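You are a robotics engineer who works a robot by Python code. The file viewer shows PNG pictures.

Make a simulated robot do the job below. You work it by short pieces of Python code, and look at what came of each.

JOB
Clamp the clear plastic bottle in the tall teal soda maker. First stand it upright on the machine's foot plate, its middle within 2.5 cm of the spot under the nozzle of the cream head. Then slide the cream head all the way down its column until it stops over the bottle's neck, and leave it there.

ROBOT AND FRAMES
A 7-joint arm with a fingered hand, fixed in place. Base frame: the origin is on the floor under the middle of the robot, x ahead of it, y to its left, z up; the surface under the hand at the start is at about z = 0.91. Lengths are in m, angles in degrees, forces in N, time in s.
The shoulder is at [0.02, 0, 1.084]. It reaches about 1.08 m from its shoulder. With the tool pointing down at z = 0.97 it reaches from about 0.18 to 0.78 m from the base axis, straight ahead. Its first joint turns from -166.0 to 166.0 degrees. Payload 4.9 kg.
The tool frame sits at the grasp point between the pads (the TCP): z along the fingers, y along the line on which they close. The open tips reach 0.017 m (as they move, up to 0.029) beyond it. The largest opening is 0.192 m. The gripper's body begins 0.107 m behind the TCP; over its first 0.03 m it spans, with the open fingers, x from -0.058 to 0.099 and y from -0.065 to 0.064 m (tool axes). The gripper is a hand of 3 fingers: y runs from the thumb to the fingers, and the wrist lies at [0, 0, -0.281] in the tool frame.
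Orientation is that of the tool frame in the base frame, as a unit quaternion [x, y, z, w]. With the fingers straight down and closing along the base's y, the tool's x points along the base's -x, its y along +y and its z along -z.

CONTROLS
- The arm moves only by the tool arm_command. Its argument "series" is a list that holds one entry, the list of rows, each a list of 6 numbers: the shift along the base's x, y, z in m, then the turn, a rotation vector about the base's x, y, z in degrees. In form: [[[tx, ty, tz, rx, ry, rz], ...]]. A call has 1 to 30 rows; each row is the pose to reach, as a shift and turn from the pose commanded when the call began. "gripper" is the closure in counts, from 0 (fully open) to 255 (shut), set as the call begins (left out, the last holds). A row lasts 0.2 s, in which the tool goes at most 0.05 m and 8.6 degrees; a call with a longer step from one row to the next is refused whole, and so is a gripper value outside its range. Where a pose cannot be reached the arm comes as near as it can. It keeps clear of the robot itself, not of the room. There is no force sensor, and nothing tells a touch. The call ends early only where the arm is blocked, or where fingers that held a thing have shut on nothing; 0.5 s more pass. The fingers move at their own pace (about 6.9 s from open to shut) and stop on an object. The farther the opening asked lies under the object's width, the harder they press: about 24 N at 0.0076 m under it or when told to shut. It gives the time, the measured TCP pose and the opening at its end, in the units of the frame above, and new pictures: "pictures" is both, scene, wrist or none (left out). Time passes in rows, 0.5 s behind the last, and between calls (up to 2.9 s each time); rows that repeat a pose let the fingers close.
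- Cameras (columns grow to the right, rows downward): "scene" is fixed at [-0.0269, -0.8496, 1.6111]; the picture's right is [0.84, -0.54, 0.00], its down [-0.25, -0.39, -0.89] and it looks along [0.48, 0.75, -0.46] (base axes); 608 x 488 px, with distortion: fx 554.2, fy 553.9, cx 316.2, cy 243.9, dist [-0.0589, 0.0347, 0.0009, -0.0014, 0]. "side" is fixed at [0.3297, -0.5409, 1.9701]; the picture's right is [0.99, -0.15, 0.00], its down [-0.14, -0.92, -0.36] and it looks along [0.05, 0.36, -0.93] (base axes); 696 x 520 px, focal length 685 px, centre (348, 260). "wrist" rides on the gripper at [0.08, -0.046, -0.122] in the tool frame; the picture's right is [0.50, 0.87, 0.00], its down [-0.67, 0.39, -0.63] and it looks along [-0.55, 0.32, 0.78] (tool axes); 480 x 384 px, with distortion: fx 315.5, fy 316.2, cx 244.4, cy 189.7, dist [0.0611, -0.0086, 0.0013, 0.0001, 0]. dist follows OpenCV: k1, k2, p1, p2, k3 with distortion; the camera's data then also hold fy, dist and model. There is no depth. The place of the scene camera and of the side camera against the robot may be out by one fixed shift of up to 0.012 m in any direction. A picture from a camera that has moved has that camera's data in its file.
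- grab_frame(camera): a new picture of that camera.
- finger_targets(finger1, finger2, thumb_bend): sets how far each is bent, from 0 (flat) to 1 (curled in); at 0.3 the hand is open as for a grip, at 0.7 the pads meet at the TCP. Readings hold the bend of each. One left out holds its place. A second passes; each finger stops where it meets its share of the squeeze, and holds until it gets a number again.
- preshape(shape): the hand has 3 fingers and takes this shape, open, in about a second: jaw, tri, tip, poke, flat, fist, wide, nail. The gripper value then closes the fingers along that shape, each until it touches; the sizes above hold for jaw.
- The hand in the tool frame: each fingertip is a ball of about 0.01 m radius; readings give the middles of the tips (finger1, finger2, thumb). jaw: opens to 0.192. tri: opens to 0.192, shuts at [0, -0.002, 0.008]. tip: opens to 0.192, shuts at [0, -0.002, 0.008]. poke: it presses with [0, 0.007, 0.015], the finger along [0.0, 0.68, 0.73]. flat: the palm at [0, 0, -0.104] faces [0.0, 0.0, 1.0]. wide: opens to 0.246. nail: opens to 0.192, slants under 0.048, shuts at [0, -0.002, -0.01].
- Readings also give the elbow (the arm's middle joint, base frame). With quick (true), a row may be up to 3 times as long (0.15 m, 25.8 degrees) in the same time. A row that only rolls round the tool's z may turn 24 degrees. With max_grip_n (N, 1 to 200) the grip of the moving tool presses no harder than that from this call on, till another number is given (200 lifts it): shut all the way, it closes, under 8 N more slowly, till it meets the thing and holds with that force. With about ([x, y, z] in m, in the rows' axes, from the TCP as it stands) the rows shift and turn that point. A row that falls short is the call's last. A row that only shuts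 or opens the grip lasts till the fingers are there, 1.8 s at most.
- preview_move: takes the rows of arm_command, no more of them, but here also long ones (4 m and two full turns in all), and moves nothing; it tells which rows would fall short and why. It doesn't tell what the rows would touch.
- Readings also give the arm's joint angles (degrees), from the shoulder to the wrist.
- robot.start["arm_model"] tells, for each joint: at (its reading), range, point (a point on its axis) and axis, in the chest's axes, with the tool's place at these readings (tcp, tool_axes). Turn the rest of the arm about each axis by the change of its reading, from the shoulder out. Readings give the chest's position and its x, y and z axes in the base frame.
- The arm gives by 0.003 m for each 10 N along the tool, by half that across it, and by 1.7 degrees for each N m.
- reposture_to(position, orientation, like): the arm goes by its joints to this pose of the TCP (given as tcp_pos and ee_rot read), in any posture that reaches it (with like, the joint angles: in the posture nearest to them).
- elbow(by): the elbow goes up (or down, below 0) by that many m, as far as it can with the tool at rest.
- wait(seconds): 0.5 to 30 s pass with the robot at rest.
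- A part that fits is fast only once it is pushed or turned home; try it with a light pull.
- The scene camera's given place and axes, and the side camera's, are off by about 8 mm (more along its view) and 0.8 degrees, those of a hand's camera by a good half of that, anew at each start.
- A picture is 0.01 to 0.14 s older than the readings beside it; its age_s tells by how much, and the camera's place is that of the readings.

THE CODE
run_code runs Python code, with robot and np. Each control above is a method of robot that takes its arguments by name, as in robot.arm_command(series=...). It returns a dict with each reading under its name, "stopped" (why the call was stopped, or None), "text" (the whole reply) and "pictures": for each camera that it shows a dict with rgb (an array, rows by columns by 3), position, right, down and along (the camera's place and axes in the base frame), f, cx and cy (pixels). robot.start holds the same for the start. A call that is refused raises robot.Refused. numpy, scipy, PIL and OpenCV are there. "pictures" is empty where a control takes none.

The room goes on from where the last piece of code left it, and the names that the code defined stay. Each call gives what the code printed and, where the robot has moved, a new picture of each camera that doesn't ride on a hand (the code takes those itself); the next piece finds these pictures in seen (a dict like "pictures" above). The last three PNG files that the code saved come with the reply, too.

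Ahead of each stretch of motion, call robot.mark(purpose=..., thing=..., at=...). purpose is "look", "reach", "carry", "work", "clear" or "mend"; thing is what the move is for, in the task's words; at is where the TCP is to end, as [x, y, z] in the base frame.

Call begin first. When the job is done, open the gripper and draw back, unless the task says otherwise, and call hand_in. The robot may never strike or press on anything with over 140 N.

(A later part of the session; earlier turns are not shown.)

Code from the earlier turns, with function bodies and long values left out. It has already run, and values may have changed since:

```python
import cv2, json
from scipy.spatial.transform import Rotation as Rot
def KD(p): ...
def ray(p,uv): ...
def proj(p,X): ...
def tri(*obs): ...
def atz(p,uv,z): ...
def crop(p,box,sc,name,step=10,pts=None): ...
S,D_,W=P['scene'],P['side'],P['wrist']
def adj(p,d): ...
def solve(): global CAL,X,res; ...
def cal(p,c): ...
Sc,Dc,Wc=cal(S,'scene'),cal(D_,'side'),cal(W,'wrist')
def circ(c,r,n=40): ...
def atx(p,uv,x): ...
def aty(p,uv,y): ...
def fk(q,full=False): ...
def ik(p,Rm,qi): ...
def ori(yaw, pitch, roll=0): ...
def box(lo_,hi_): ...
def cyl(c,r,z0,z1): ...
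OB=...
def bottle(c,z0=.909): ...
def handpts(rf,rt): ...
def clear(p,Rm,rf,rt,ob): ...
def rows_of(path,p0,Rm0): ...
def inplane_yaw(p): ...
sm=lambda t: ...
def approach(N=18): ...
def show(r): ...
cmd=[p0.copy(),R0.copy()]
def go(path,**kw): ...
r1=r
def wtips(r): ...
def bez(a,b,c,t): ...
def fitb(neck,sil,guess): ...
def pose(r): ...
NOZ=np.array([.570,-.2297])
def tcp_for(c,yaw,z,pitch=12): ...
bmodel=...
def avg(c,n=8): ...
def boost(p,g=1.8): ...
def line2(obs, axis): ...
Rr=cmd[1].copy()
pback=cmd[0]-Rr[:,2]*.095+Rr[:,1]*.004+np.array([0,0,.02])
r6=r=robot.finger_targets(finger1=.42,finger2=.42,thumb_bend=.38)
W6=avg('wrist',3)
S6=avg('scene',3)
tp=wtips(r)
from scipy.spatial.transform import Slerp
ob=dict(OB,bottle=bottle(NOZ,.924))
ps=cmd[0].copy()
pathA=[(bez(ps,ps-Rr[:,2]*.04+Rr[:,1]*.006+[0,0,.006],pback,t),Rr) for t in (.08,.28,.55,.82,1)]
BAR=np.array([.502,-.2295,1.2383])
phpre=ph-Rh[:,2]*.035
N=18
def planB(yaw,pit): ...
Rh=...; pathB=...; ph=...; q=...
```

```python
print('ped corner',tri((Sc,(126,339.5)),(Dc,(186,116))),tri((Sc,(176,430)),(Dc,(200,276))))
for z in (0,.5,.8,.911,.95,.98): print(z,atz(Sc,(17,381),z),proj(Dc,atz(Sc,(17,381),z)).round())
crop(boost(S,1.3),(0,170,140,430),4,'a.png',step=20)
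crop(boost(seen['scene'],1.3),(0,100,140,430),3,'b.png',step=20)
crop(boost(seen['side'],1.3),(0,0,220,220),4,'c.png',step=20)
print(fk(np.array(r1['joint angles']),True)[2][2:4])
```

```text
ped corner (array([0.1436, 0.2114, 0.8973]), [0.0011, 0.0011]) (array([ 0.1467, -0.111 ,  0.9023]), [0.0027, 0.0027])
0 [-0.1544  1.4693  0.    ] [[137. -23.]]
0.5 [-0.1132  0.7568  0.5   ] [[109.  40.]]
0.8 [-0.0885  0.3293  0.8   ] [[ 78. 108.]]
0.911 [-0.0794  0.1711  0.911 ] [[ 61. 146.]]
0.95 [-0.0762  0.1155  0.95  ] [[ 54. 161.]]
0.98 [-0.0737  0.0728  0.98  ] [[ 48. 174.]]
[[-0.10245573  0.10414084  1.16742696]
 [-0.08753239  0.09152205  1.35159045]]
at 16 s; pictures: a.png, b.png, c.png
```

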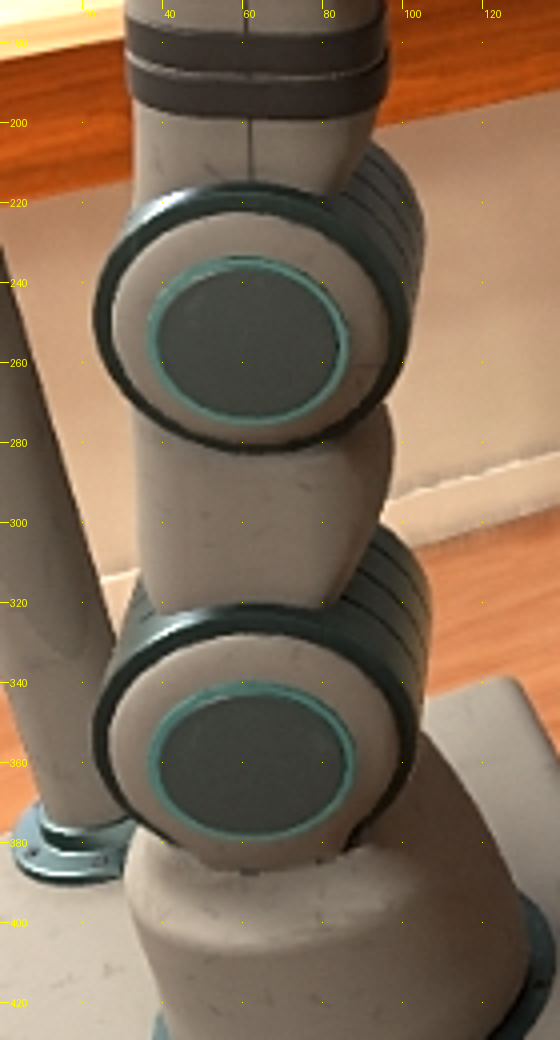

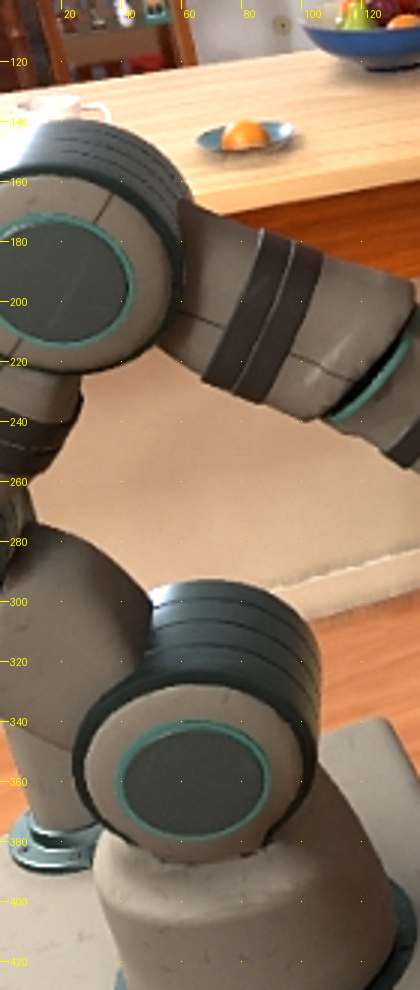

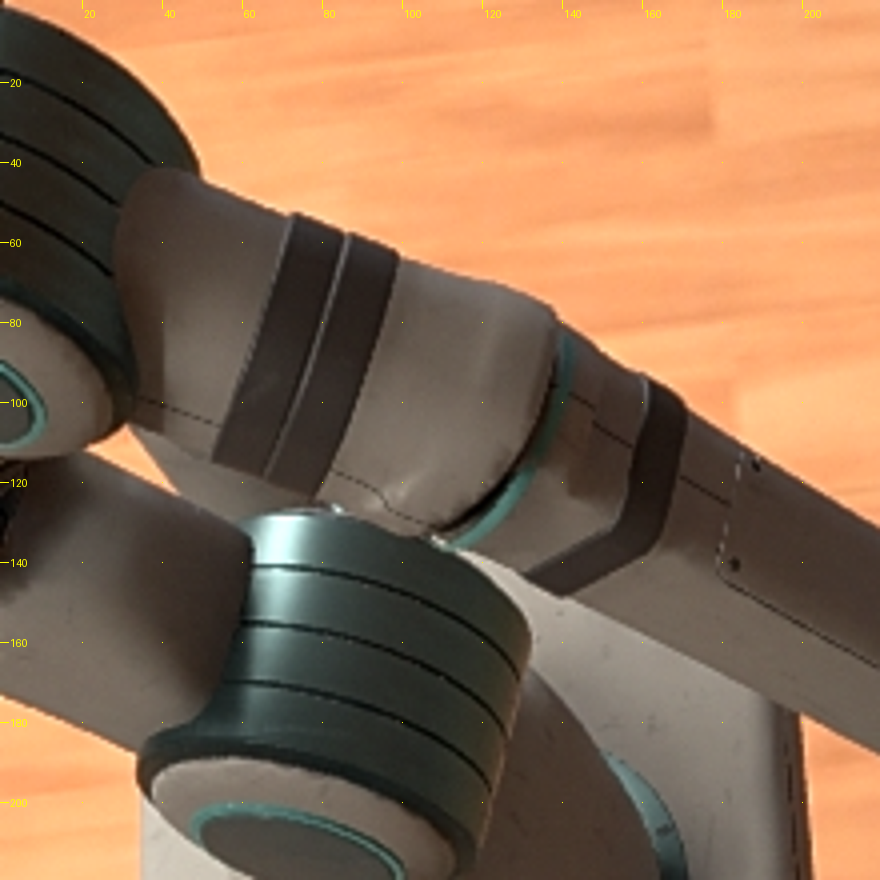

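```python
pathB,ph,Rh=planB(-13,3)
# end a little farther from the bar until the tips' reach in this shape is known
pathB=[(p-np.array([.004,0,0])*min(1,i/8),Rm) for i,(p,Rm) in enumerate(pathB)]
pv=robot.preview_move(series=[rows_of(pathA+pathB,*cmd)])['text'];print(pv)
assert 'every row is in reach' in pv
r=go(pathA)
assert r['stopped'] is None
robot.mark(purpose='reach',thing='cream head (its handle)',at=ph.round(3).tolist())
r7=r=go(pathB,gripper=175,pictures='wrist');print(r['shape'])
W7=avg('wrist',2);S7=avg('scene',3);D7=avg('side',2)
tp=wtips(r);print(tp)
barpts=np.array([BAR+[0,y,0] for y in np.linspace(-.02,.02,5)])
crop(boost(W7,1.3),(0,0,480,384),2,'a.png',step=40,pts=proj(cal(W7,'wrist'),np.vstack([tp,barpts,circ((*NOZ,1.1455),.0205)])))
crop(S7,(300,160,490,410),5,'b.png',pts=proj(Sc,np.vstack([tp,barpts,bmodel(np.r_[NOZ,1.1455],np.array([0,0,1.]))])))
crop(D7,(360,160,560,350),5,'c.png',pts=proj(Dc,np.vstack([tp,barpts,circ((*NOZ,.924),.039)])))
```

```text
every row is in reach
fingertips at the last pose, as now bent (base frame): [[0.486, -0.158, 1.285], [0.455, -0.287, 1.285], [0.465, -0.221, 1.158]]
{'stopped': None, 'clock': 17.5, 'tcp_pos': [0.4753, -0.1826, 1.052], 'ee_rot': [0.096, 0.773, -0.077, 0.622], 'opening': 0.127, 'bend': [0.42, 0.42, 0.39], 'fingertips': [[0.066, 0.0393, 0.0075], [-0.0667, 0.0391, 0.0082], [-0.0005, -0.0873, 0.0084]], 'joint angles': [13.9, -61.3, 56.5, 135.1, 0.3, -27.8, -90.2]}
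err [-0.0027  0.0031  0.0006] [ 0.01 -0.05 -0.14]
{'stopped': None, 'clock': 21.4, 'tcp_pos': [0.4618, -0.22, 1.2458], 'ee_rot': [0.567, 0.452, 0.429, 0.539], 'opening': 0.0597, 'bend': [0.58, 0.58, 0.58], 'fingertips': [[0.0336, 0.0197, 0.0078], [-0.0342, 0.0195, 0.0071], [-0.0006, -0.0402, 0.0078]], 'joint angles': [30.7, -63.1, 39.7, 136.6, -43.0, -26.5, 38.9]}
err [0.0005 0.001  0.0005] [-0.06 -0.05  0.08]
jaw
[[ 0.47789171 -0.18920341  1.26504882]
 [ 0.46204121 -0.25512851  1.26493712]
 [ 0.46724479 -0.2218966   1.20525377]]
at 21 s; pictures: scene, side, a.png, b.png, c.png
```

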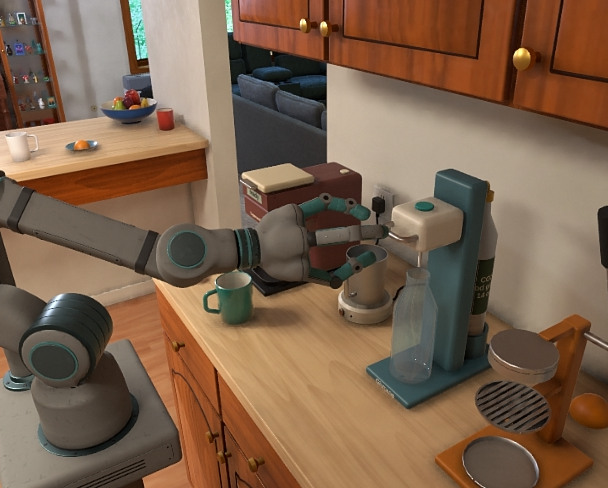

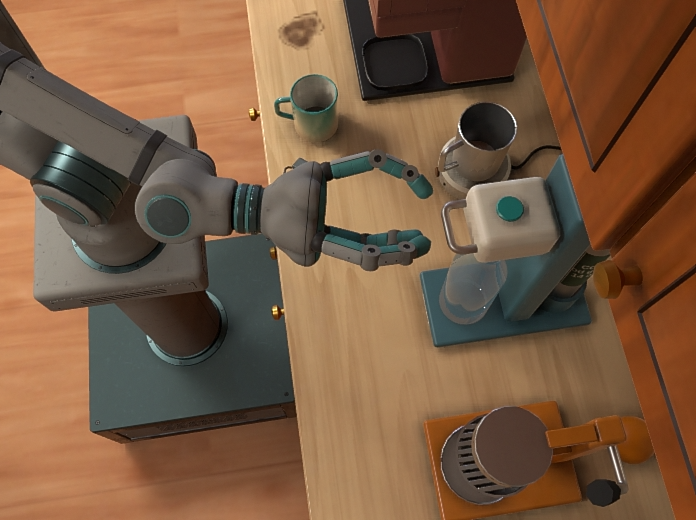

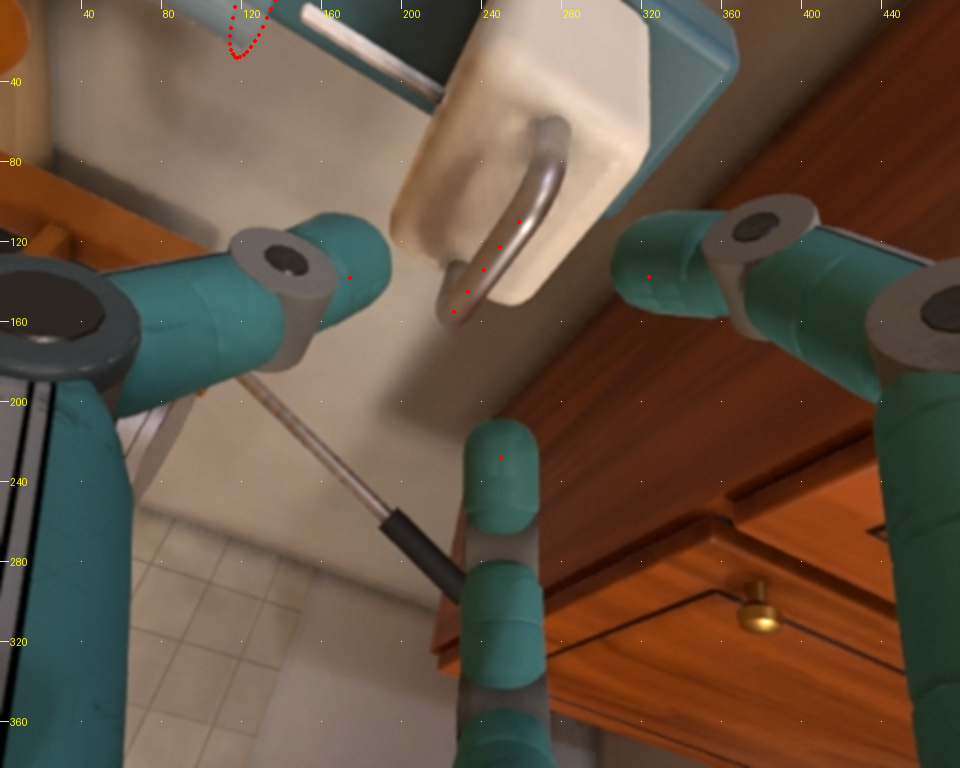

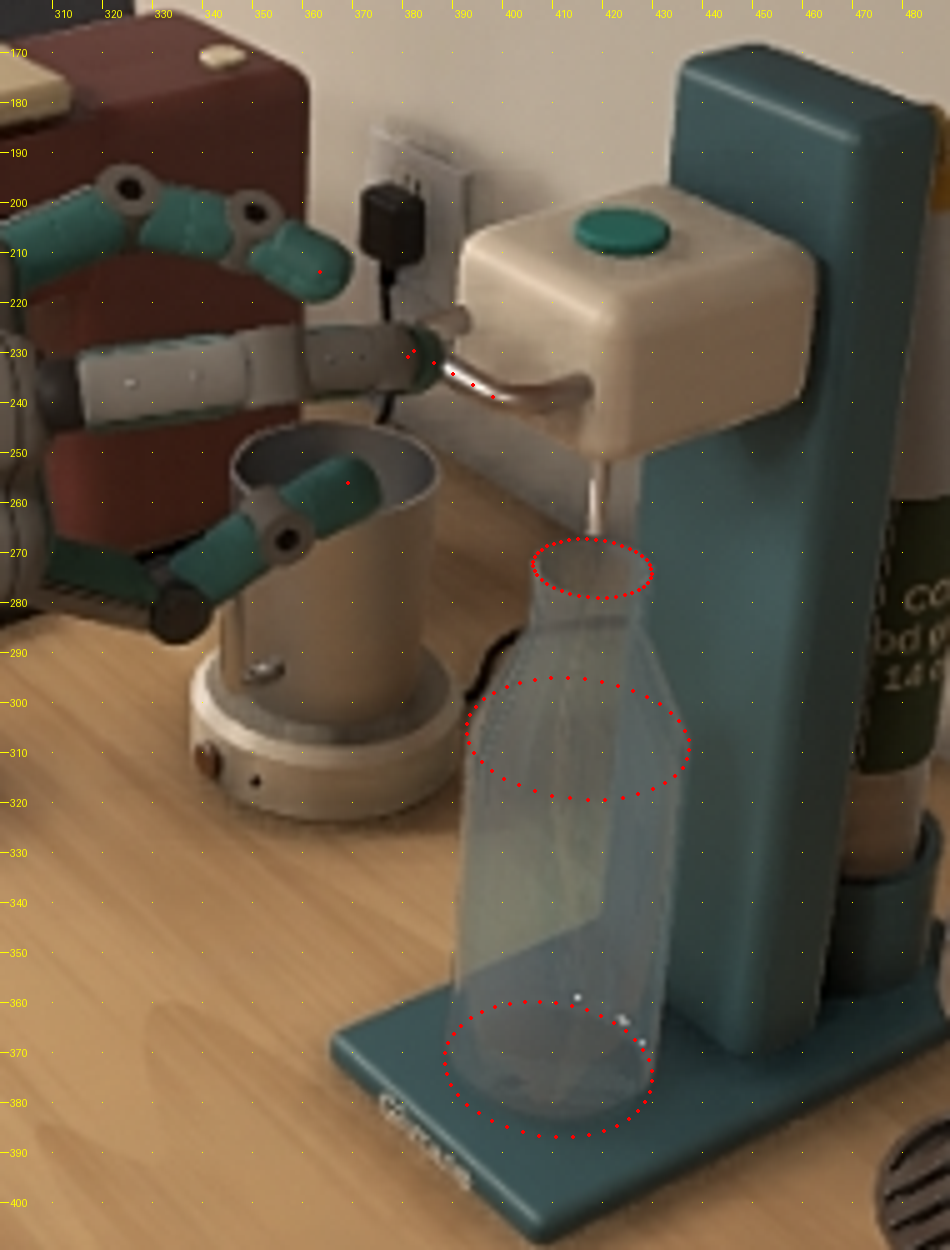

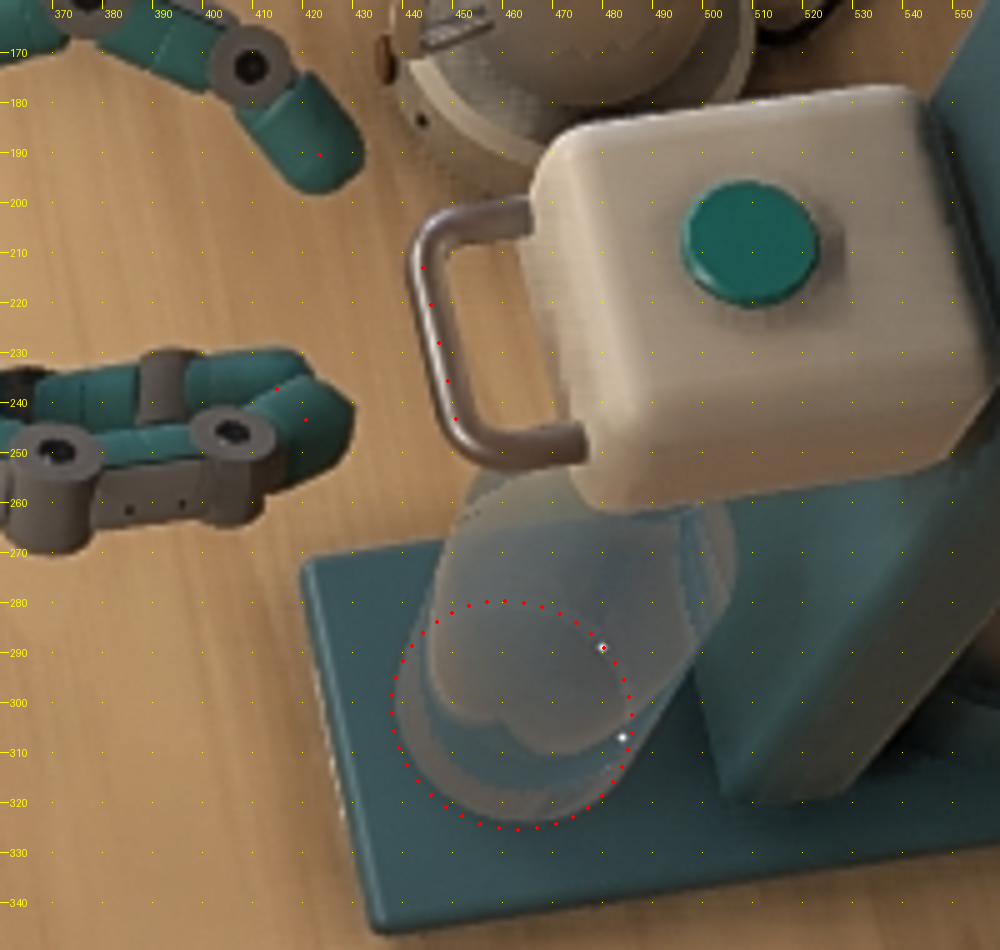

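```python
Rh=ori(-7,3,90);ph=BAR-Rh@np.array([0,-.005,.004])
sl=Slerp([0,1],Rot.from_matrix([cmd[1],Rh]))
path=[(cmd[0]*(1-t)+ph*t,sl(t).as_matrix()) for t in sm(np.arange(1,6)/5)]
pv=robot.preview_move(series=[rows_of(path+[(ph-[0,0,.05],Rh),(ph-[0,0,.1],Rh)],*cmd)])['text'];print(pv)
assert 'every row is in reach' in pv
r=go(path,gripper=200)
assert r['stopped'] is None
r8=r=go([(ph,Rh)],gripper=255)
def look(r):
    global Wn,Sn,Dn
    Wn=avg('wrist',2);Sn=avg('scene',3);Dn=avg('side',2);print(wtips(r))
    crop(boost(Wn,1.3),(0,0,480,384),2,'a.png',step=40)
    crop(Sn,(340,160,490,330),7,'b.png')
    crop(Dn,(380,160,580,350),5,'c.png')
look(r)
```

```text
every row is in reach
fingertips at the last pose, as now bent (base frame): [[0.511, -0.195, 1.164], [0.502, -0.263, 1.164], [0.504, -0.229, 1.104]]
{'stopped': None, 'clock': 22.9, 'tcp_pos': [0.498, -0.2284, 1.2447], 'ee_rot': [0.543, 0.482, 0.457, 0.514], 'opening': 0.04, 'bend': [0.63, 0.62, 0.62], 'fingertips': [[0.0237, 0.0138, 0.0071], [-0.0233, 0.0136, 0.0068], [0.0005, -0.0289, 0.0065]], 'joint angles': [35.7, -51.4, 39.9, 130.4, -52.3, -37.6, 43.9]}
err [-0.0003  0.0006  0.0012] [0.06 0.1  0.23]
{'stopped': None, 'clock': 25.1, 'tcp_pos': [0.499, -0.2275, 1.2451], 'ee_rot': [0.543, 0.482, 0.457, 0.514], 'opening': 0.0119, 'bend': [0.71, 0.71, 0.67], 'fingertips': [[0.0091, 0.0062, 0.0048], [-0.0057, 0.0069, 0.0073], [0.0004, -0.0161, 0.0072]], 'joint angles': [35.5, -51.3, 40.0, 130.2, -52.0, -37.5, 43.8]}
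err [0.0007 0.0015 0.0016] [0.06 0.1  0.23]
[[ 0.50516459 -0.21907253  1.25103849]
 [ 0.50593697 -0.2340685   1.25159025]
 [ 0.50532285 -0.22783419  1.22863428]]
at 25 s; pictures: scene, side, a.png, b.png, c.png
```

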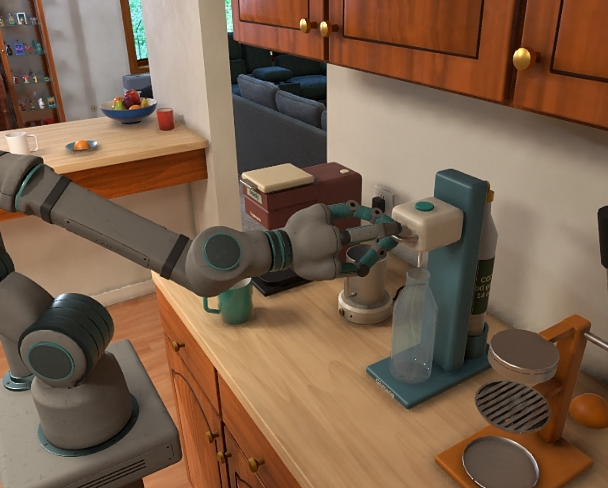

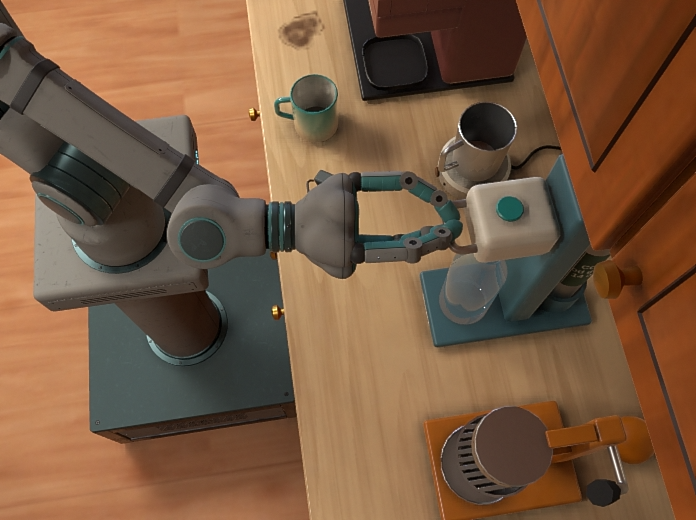

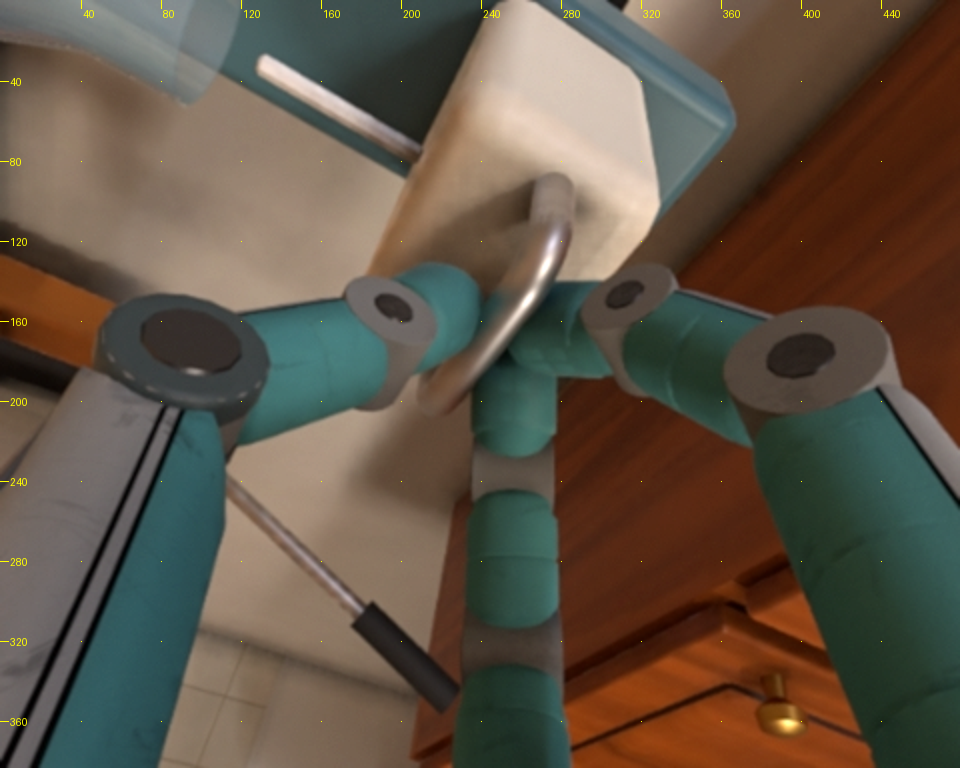

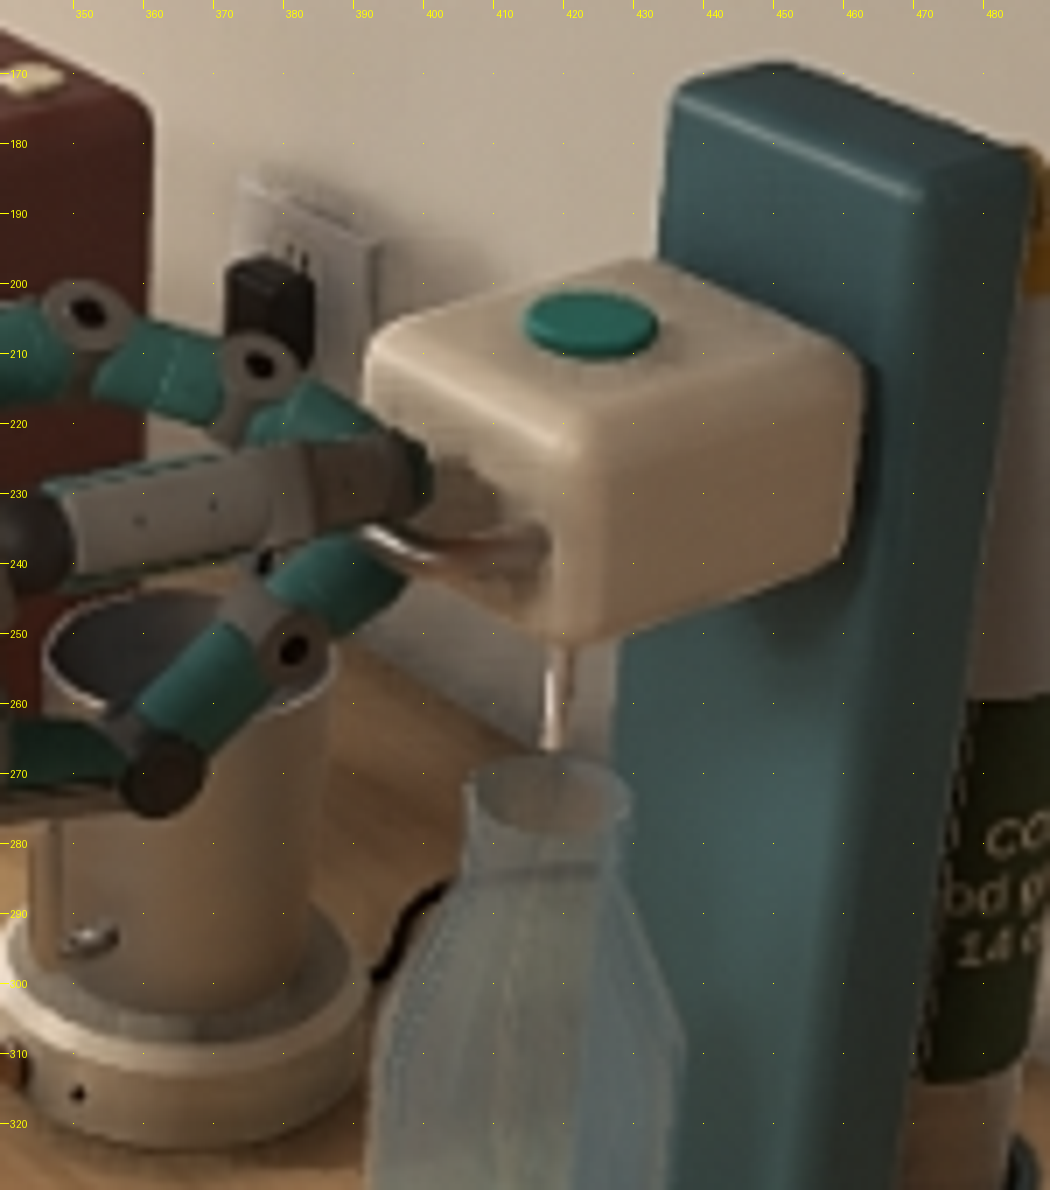

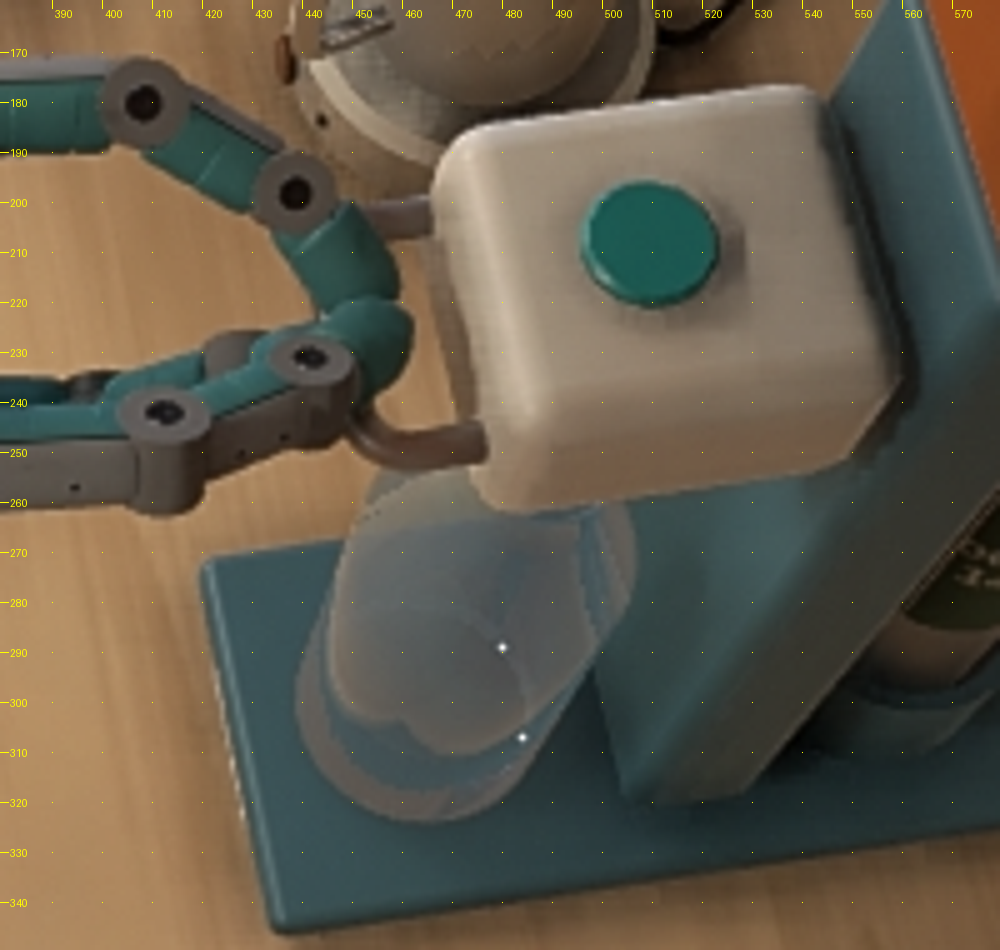

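```python
def button_z():
    out=[]
    for p,pc,bx in ((Sn,Sc,(405,195,440,260)),(Dn,Dc,(480,190,530,245))):
        im=p['rgb'][bx[1]:bx[3],bx[0]:bx[2]].astype(float)
        mk=((im[...,1]>1.7*im[...,0])&(im[...,1]>im[...,2]*1.03)).astype(np.uint8)
        n,l,st,ce=cv2.connectedComponentsWithStats(mk);i=1+np.argmax(st[1:,4]);uv=ce[i]+bx[:2];out.append((pc,tuple(uv)))
    return tri(*out),[np.round(o[1],2) for o in out]
b0=button_z();print(b0)
robot.mark(purpose='work',thing='cream head',at=(ph-[0,0,.065]).round(3).tolist())
path=[(ph-np.array([0,0,.06])*t,Rh) for t in sm(np.arange(1,11)/10)]
r9=r=go(path);look(r);print(button_z())
```

```text
((array([ 0.5709, -0.2296,  1.2712]), [0.0001, 0.0001]), [array([423.95, 206.33]), array([509.88, 208.32])])
{'stopped': None, 'clock': 27.4, 'tcp_pos': [0.5009, -0.2274, 1.1816], 'ee_rot': [0.544, 0.482, 0.457, 0.513], 'opening': 0.0119, 'bend': [0.71, 0.71, 0.66], 'fingertips': [[0.0086, 0.0061, 0.0047], [-0.0066, 0.0057, 0.0055], [-0.0004, -0.0175, 0.0063]], 'joint angles': [33.8, -50.8, 46.5, 131.1, -43.0, -41.6, 33.3]}
err [ 0.0026  0.0016 -0.0019] [0.18 0.2  0.23]
[[ 0.50691252 -0.21946922  1.18744914]
 [ 0.50589142 -0.23465349  1.18696401]
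 [ 0.50612754 -0.22837529  1.16377245]]
((array([ 0.571 , -0.2299,  1.2081]), [0.0001, 0.0001]), [array([421.3, 240.8]), array([498.63, 230.82])])
at 27 s; pictures: scene, side, a.png, b.png, c.png
```

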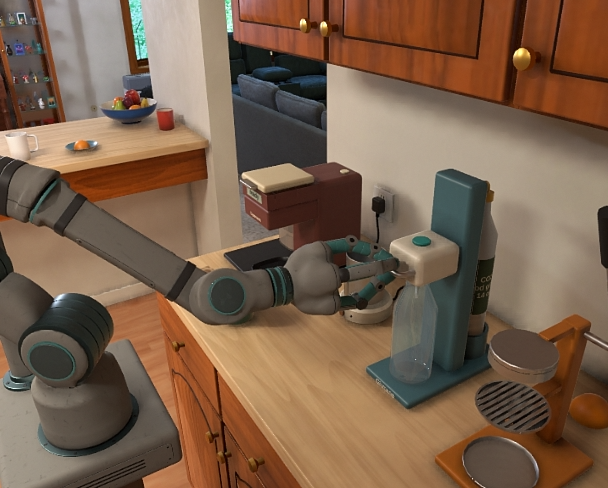

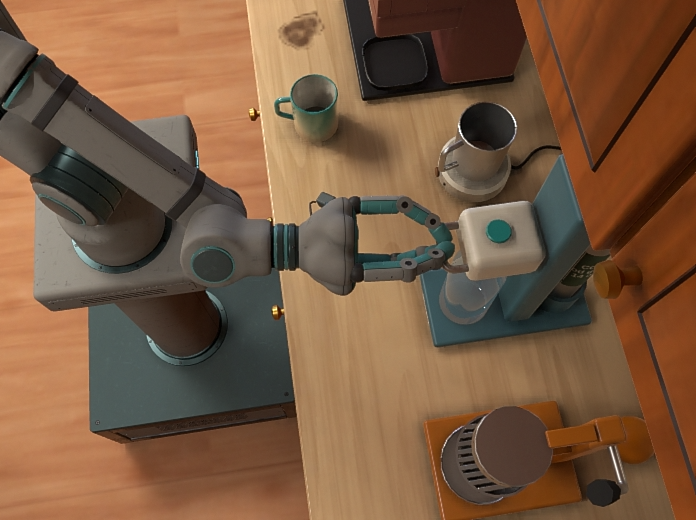

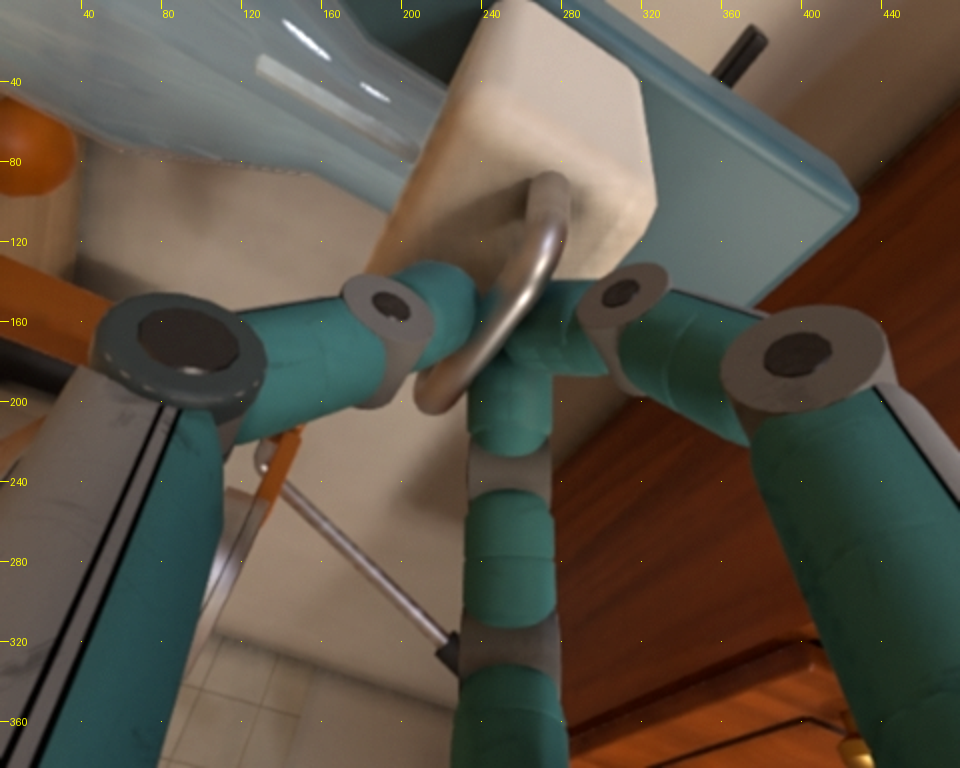

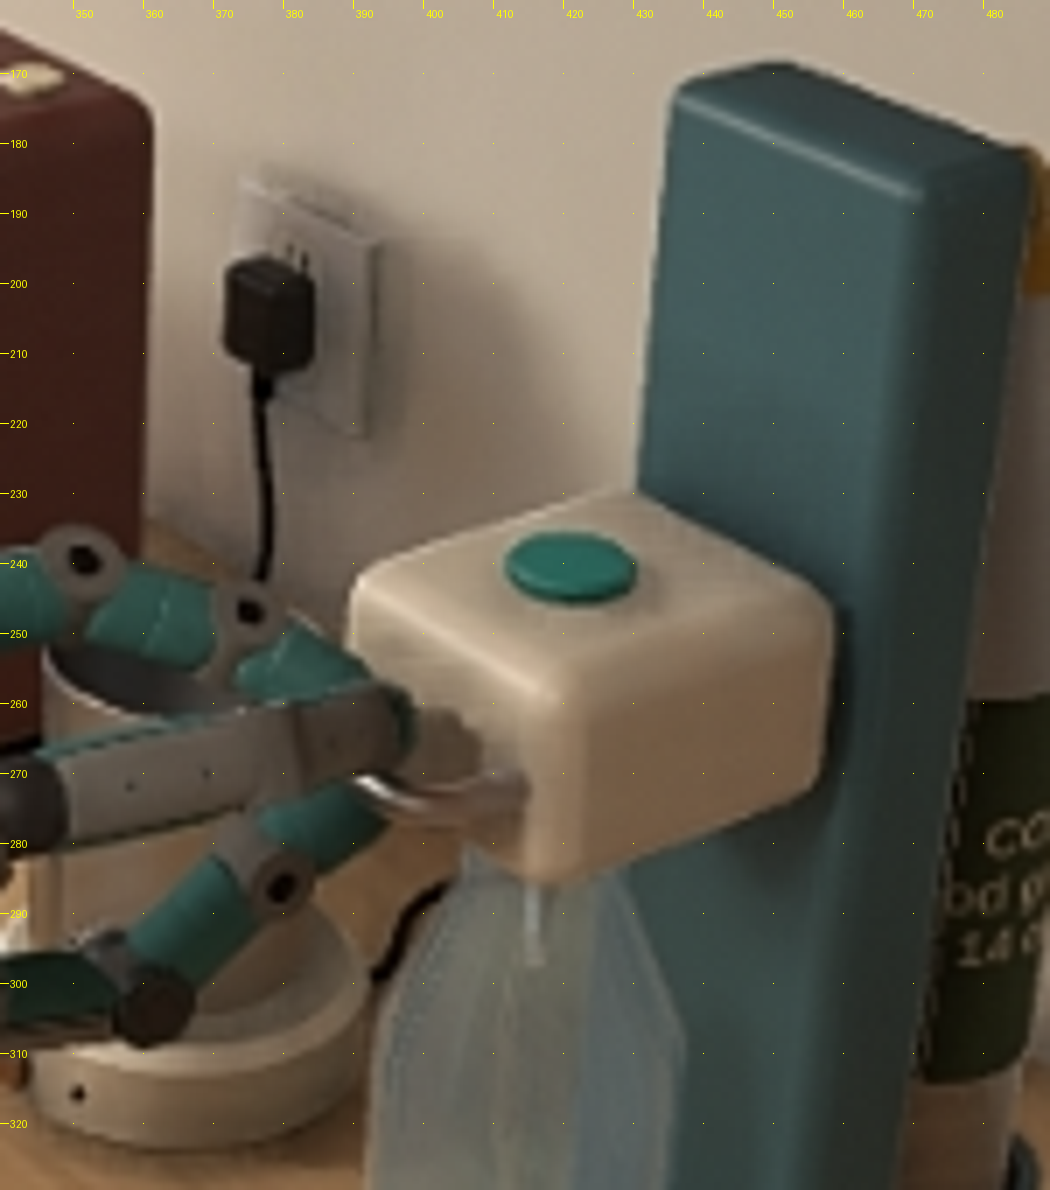

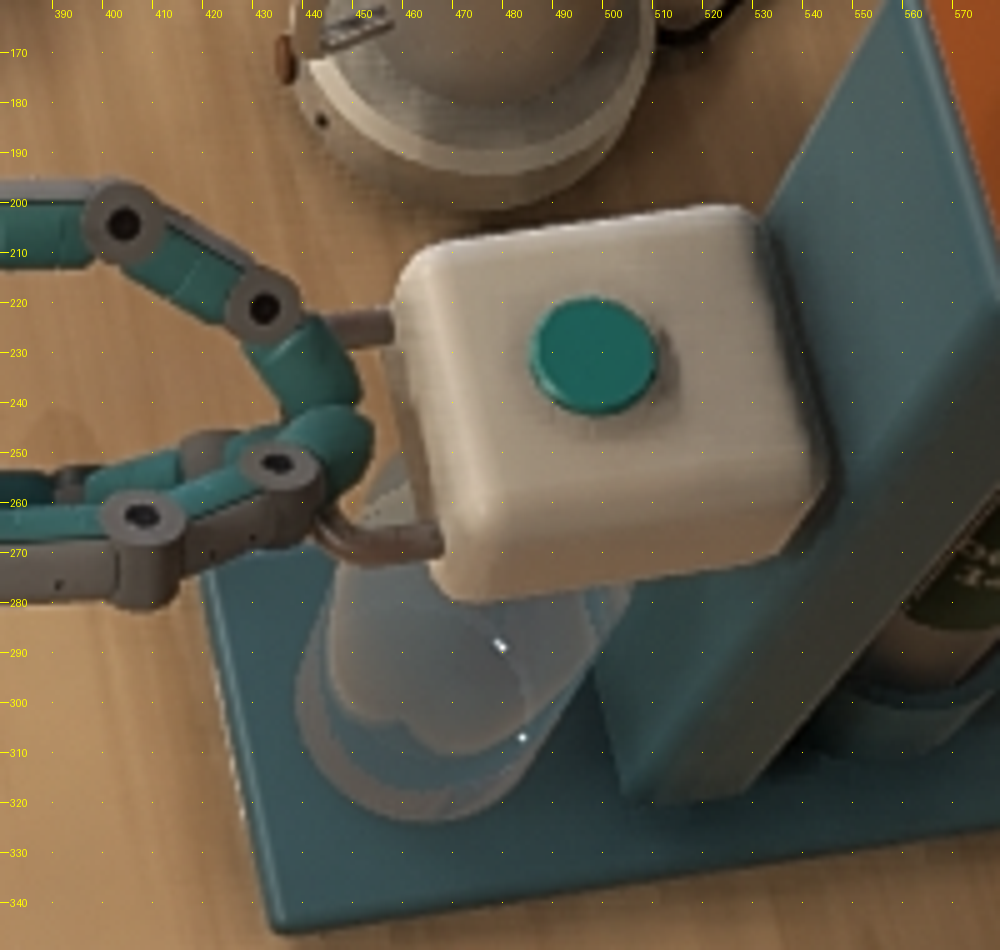

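```python
ps=cmd[0].copy()
r10=r=go([(ps-np.array([0,0,.015])*t,Rh) for t in (.3,.6,.85,1)]);look(r);print(button_z())
```

```text
{'stopped': None, 'clock': 28.5, 'tcp_pos': [0.5, -0.2281, 1.1788], 'ee_rot': [0.538, 0.479, 0.459, 0.519], 'opening': 0.0119, 'bend': [0.7, 0.7, 0.67], 'fingertips': [[0.0072, 0.0082, 0.0051], [-0.0057, 0.0079, 0.0069], [0.0, -0.014, 0.0055]], 'joint angles': [33.5, -50.6, 47.6, 130.8, -41.1, -43.1, 31.2]}
err [0.0017 0.0009 0.0103] [-0.28 -0.74  0.18]
[[ 0.50623524 -0.22156803  1.18677153]
 [ 0.50647675 -0.23459012  1.18644461]
 [ 0.50491077 -0.22873513  1.1645968 ]]
((array([ 0.5709, -0.2299,  1.2081]), [0.0001, 0.0001]), [array([421.25, 240.81]), array([498.55, 230.82])])
at 29 s; pictures: scene, side, a.png, b.png, c.png
```

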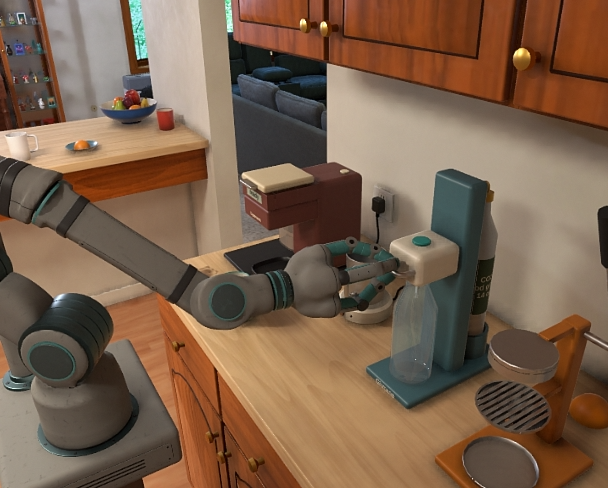

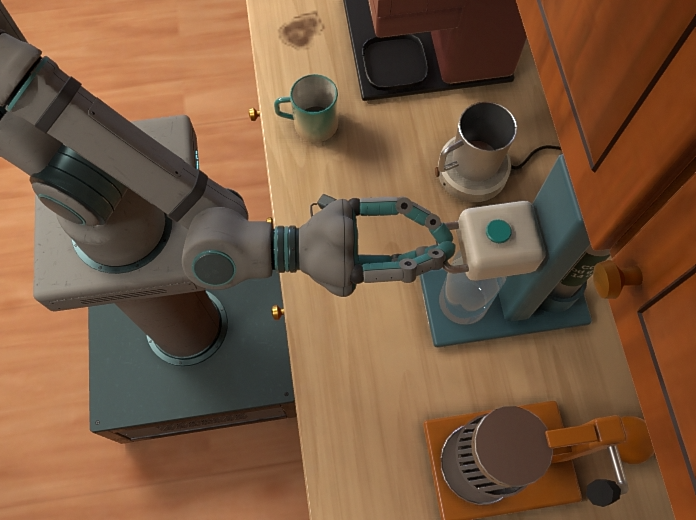

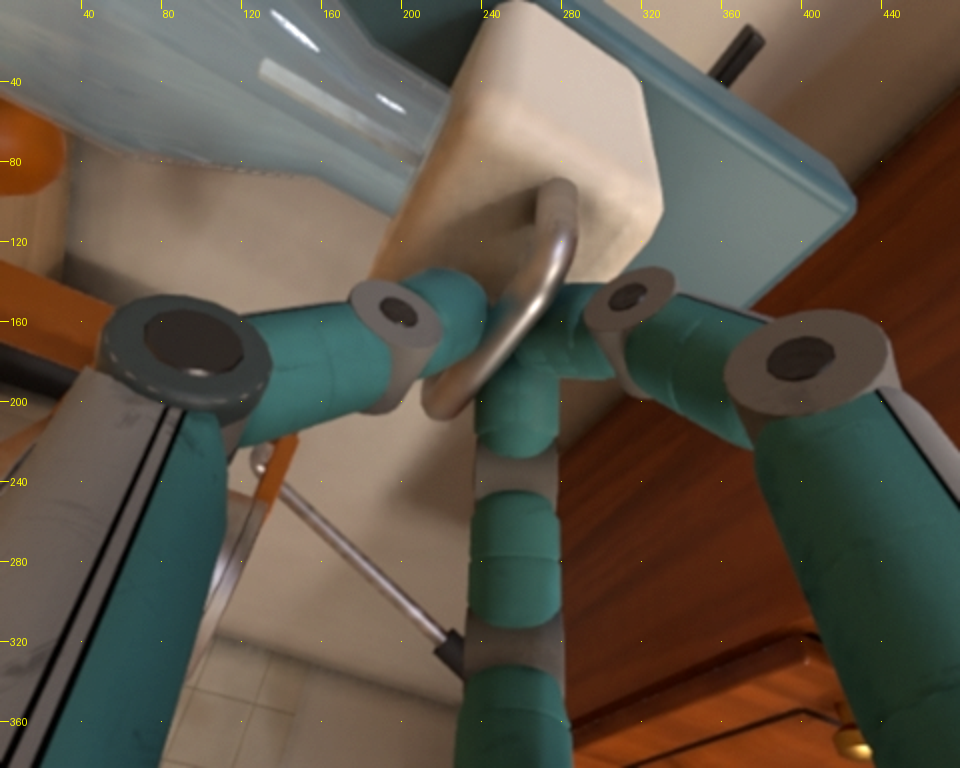

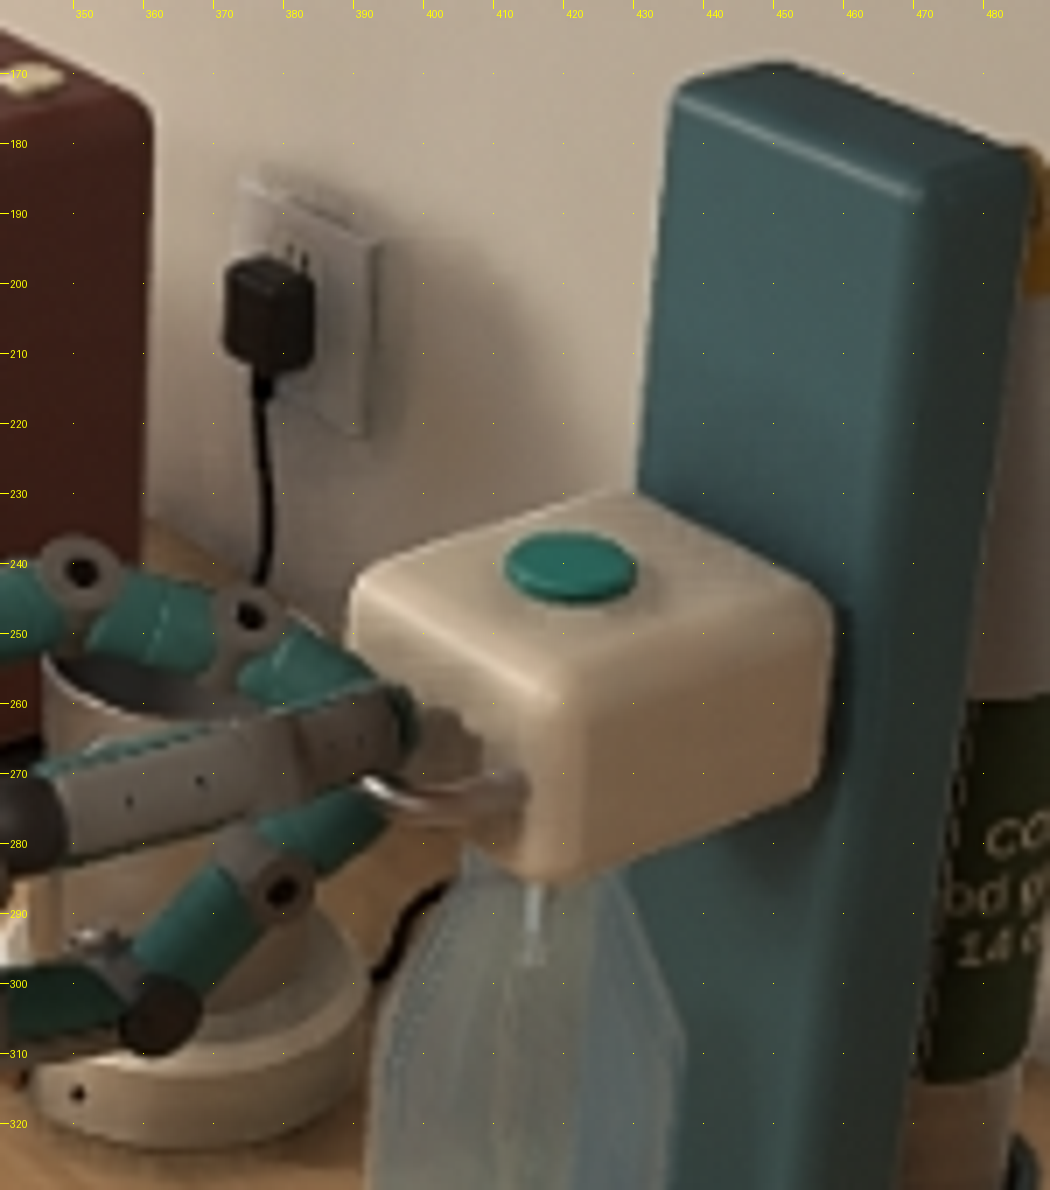

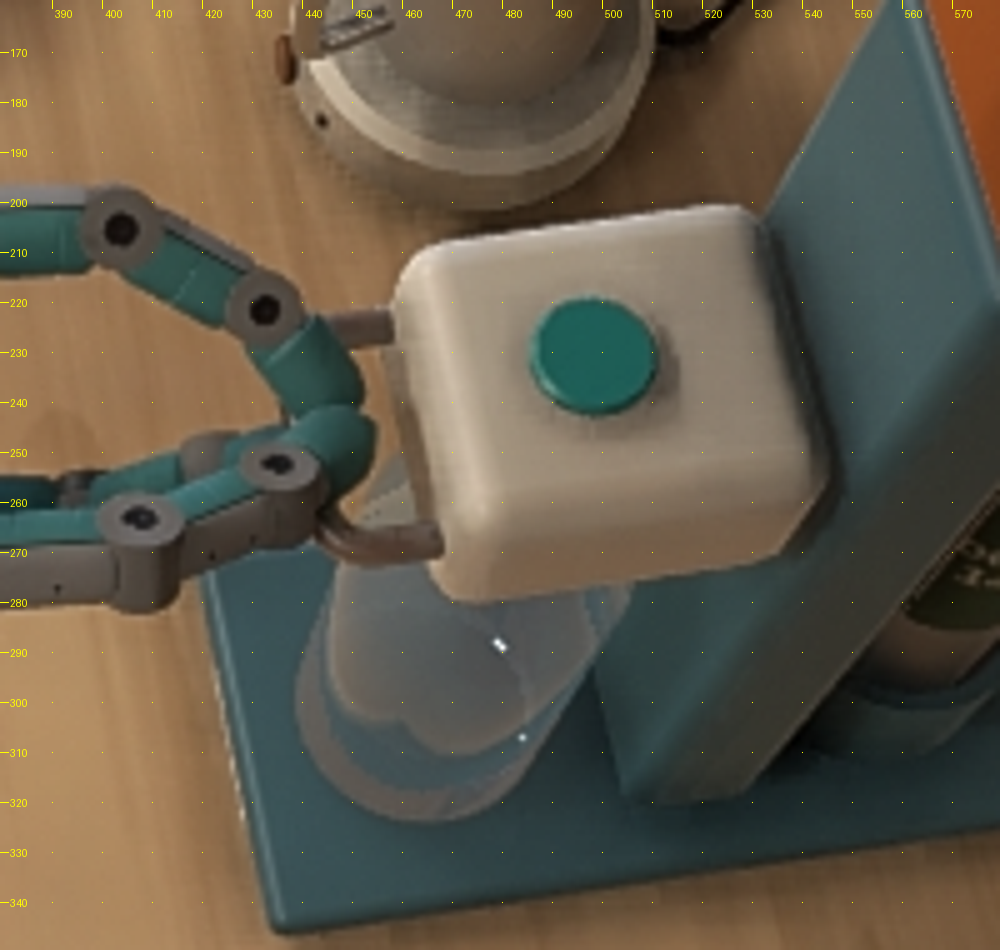

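```python
ps=cmd[0].copy();pn=ps.copy();pn[2]=1.180
pend=np.array([.42,-.218,1.195]);Rend=ori(-16,5,90)
sl=Slerp([0,1],Rot.from_matrix([Rh,Rend]))
path=[(ps+(pn-ps)*t,Rh) for t in (.3,.55,.75,.9,1)]
path2=[(pn+(pend-pn)*t,sl(t).as_matrix()) for t in sm(np.arange(1,10)/9)]
pv=robot.preview_move(series=[rows_of(path+path2,*cmd)])['text'];print(pv)
assert 'every row is in reach' in pv
robot.mark(purpose='clear',thing='cream head',at=pend.tolist())
r=go(path,gripper=0)
if r['stopped'] is None and r['opening']>.03: r=go(path2)
look(r);print(button_z())
crop(Sn,(330,200,490,420),5,'b.png',pts=proj(Sc,bmodel(np.r_[NOZ,1.1455],np.array([0,0,1.]))[40:]))
```

```text
every row is in reach
fingertips at the last pose, as now bent (base frame): [[0.428, -0.211, 1.203], [0.426, -0.225, 1.203], [0.424, -0.218, 1.181]]
{'stopped': None, 'clock': 30.0, 'tcp_pos': [0.4983, -0.2269, 1.1809], 'ee_rot': [0.544, 0.482, 0.456, 0.513], 'opening': 0.1706, 'bend': [0.32, 0.32, 0.34], 'fingertips': [[0.088, 0.0497, 0.0081], [-0.0874, 0.0508, 0.008], [0.0001, -0.102, 0.008]], 'joint angles': [33.8, -50.7, 46.6, 131.3, -42.6, -42.0, 32.7]}
err [0.     0.0021 0.0009] [0.12 0.27 0.17]
{'stopped': None, 'clock': 32.2, 'tcp_pos': [0.4182, -0.217, 1.1953], 'ee_rot': [0.59, 0.443, 0.406, 0.538], 'opening': 0.1913, 'bend': [0.3, 0.3, 0.3], 'fingertips': [[0.092, 0.0531, 0.0077], [-0.0922, 0.0532, 0.0079], [-0.0001, -0.1065, 0.0073]], 'joint angles': [31.4, -70.5, 37.8, 147.1, -40.1, -24.3, 36.2]}
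err [-0.0018  0.001   0.0003] [ 0.18  0.13 -0.07]
[[ 0.45560521 -0.13216592  1.24771115]
 [ 0.40481156 -0.309224    1.24734781]
 [ 0.41599965 -0.21620189  1.08857572]]
((array([ 0.5708, -0.2299,  1.2081]), [0.0001, 0.0001]), [array([421.24, 240.82]), array([498.53, 230.85])])
at 32 s; pictures: scene, side, a.png, c.png, b.png
```

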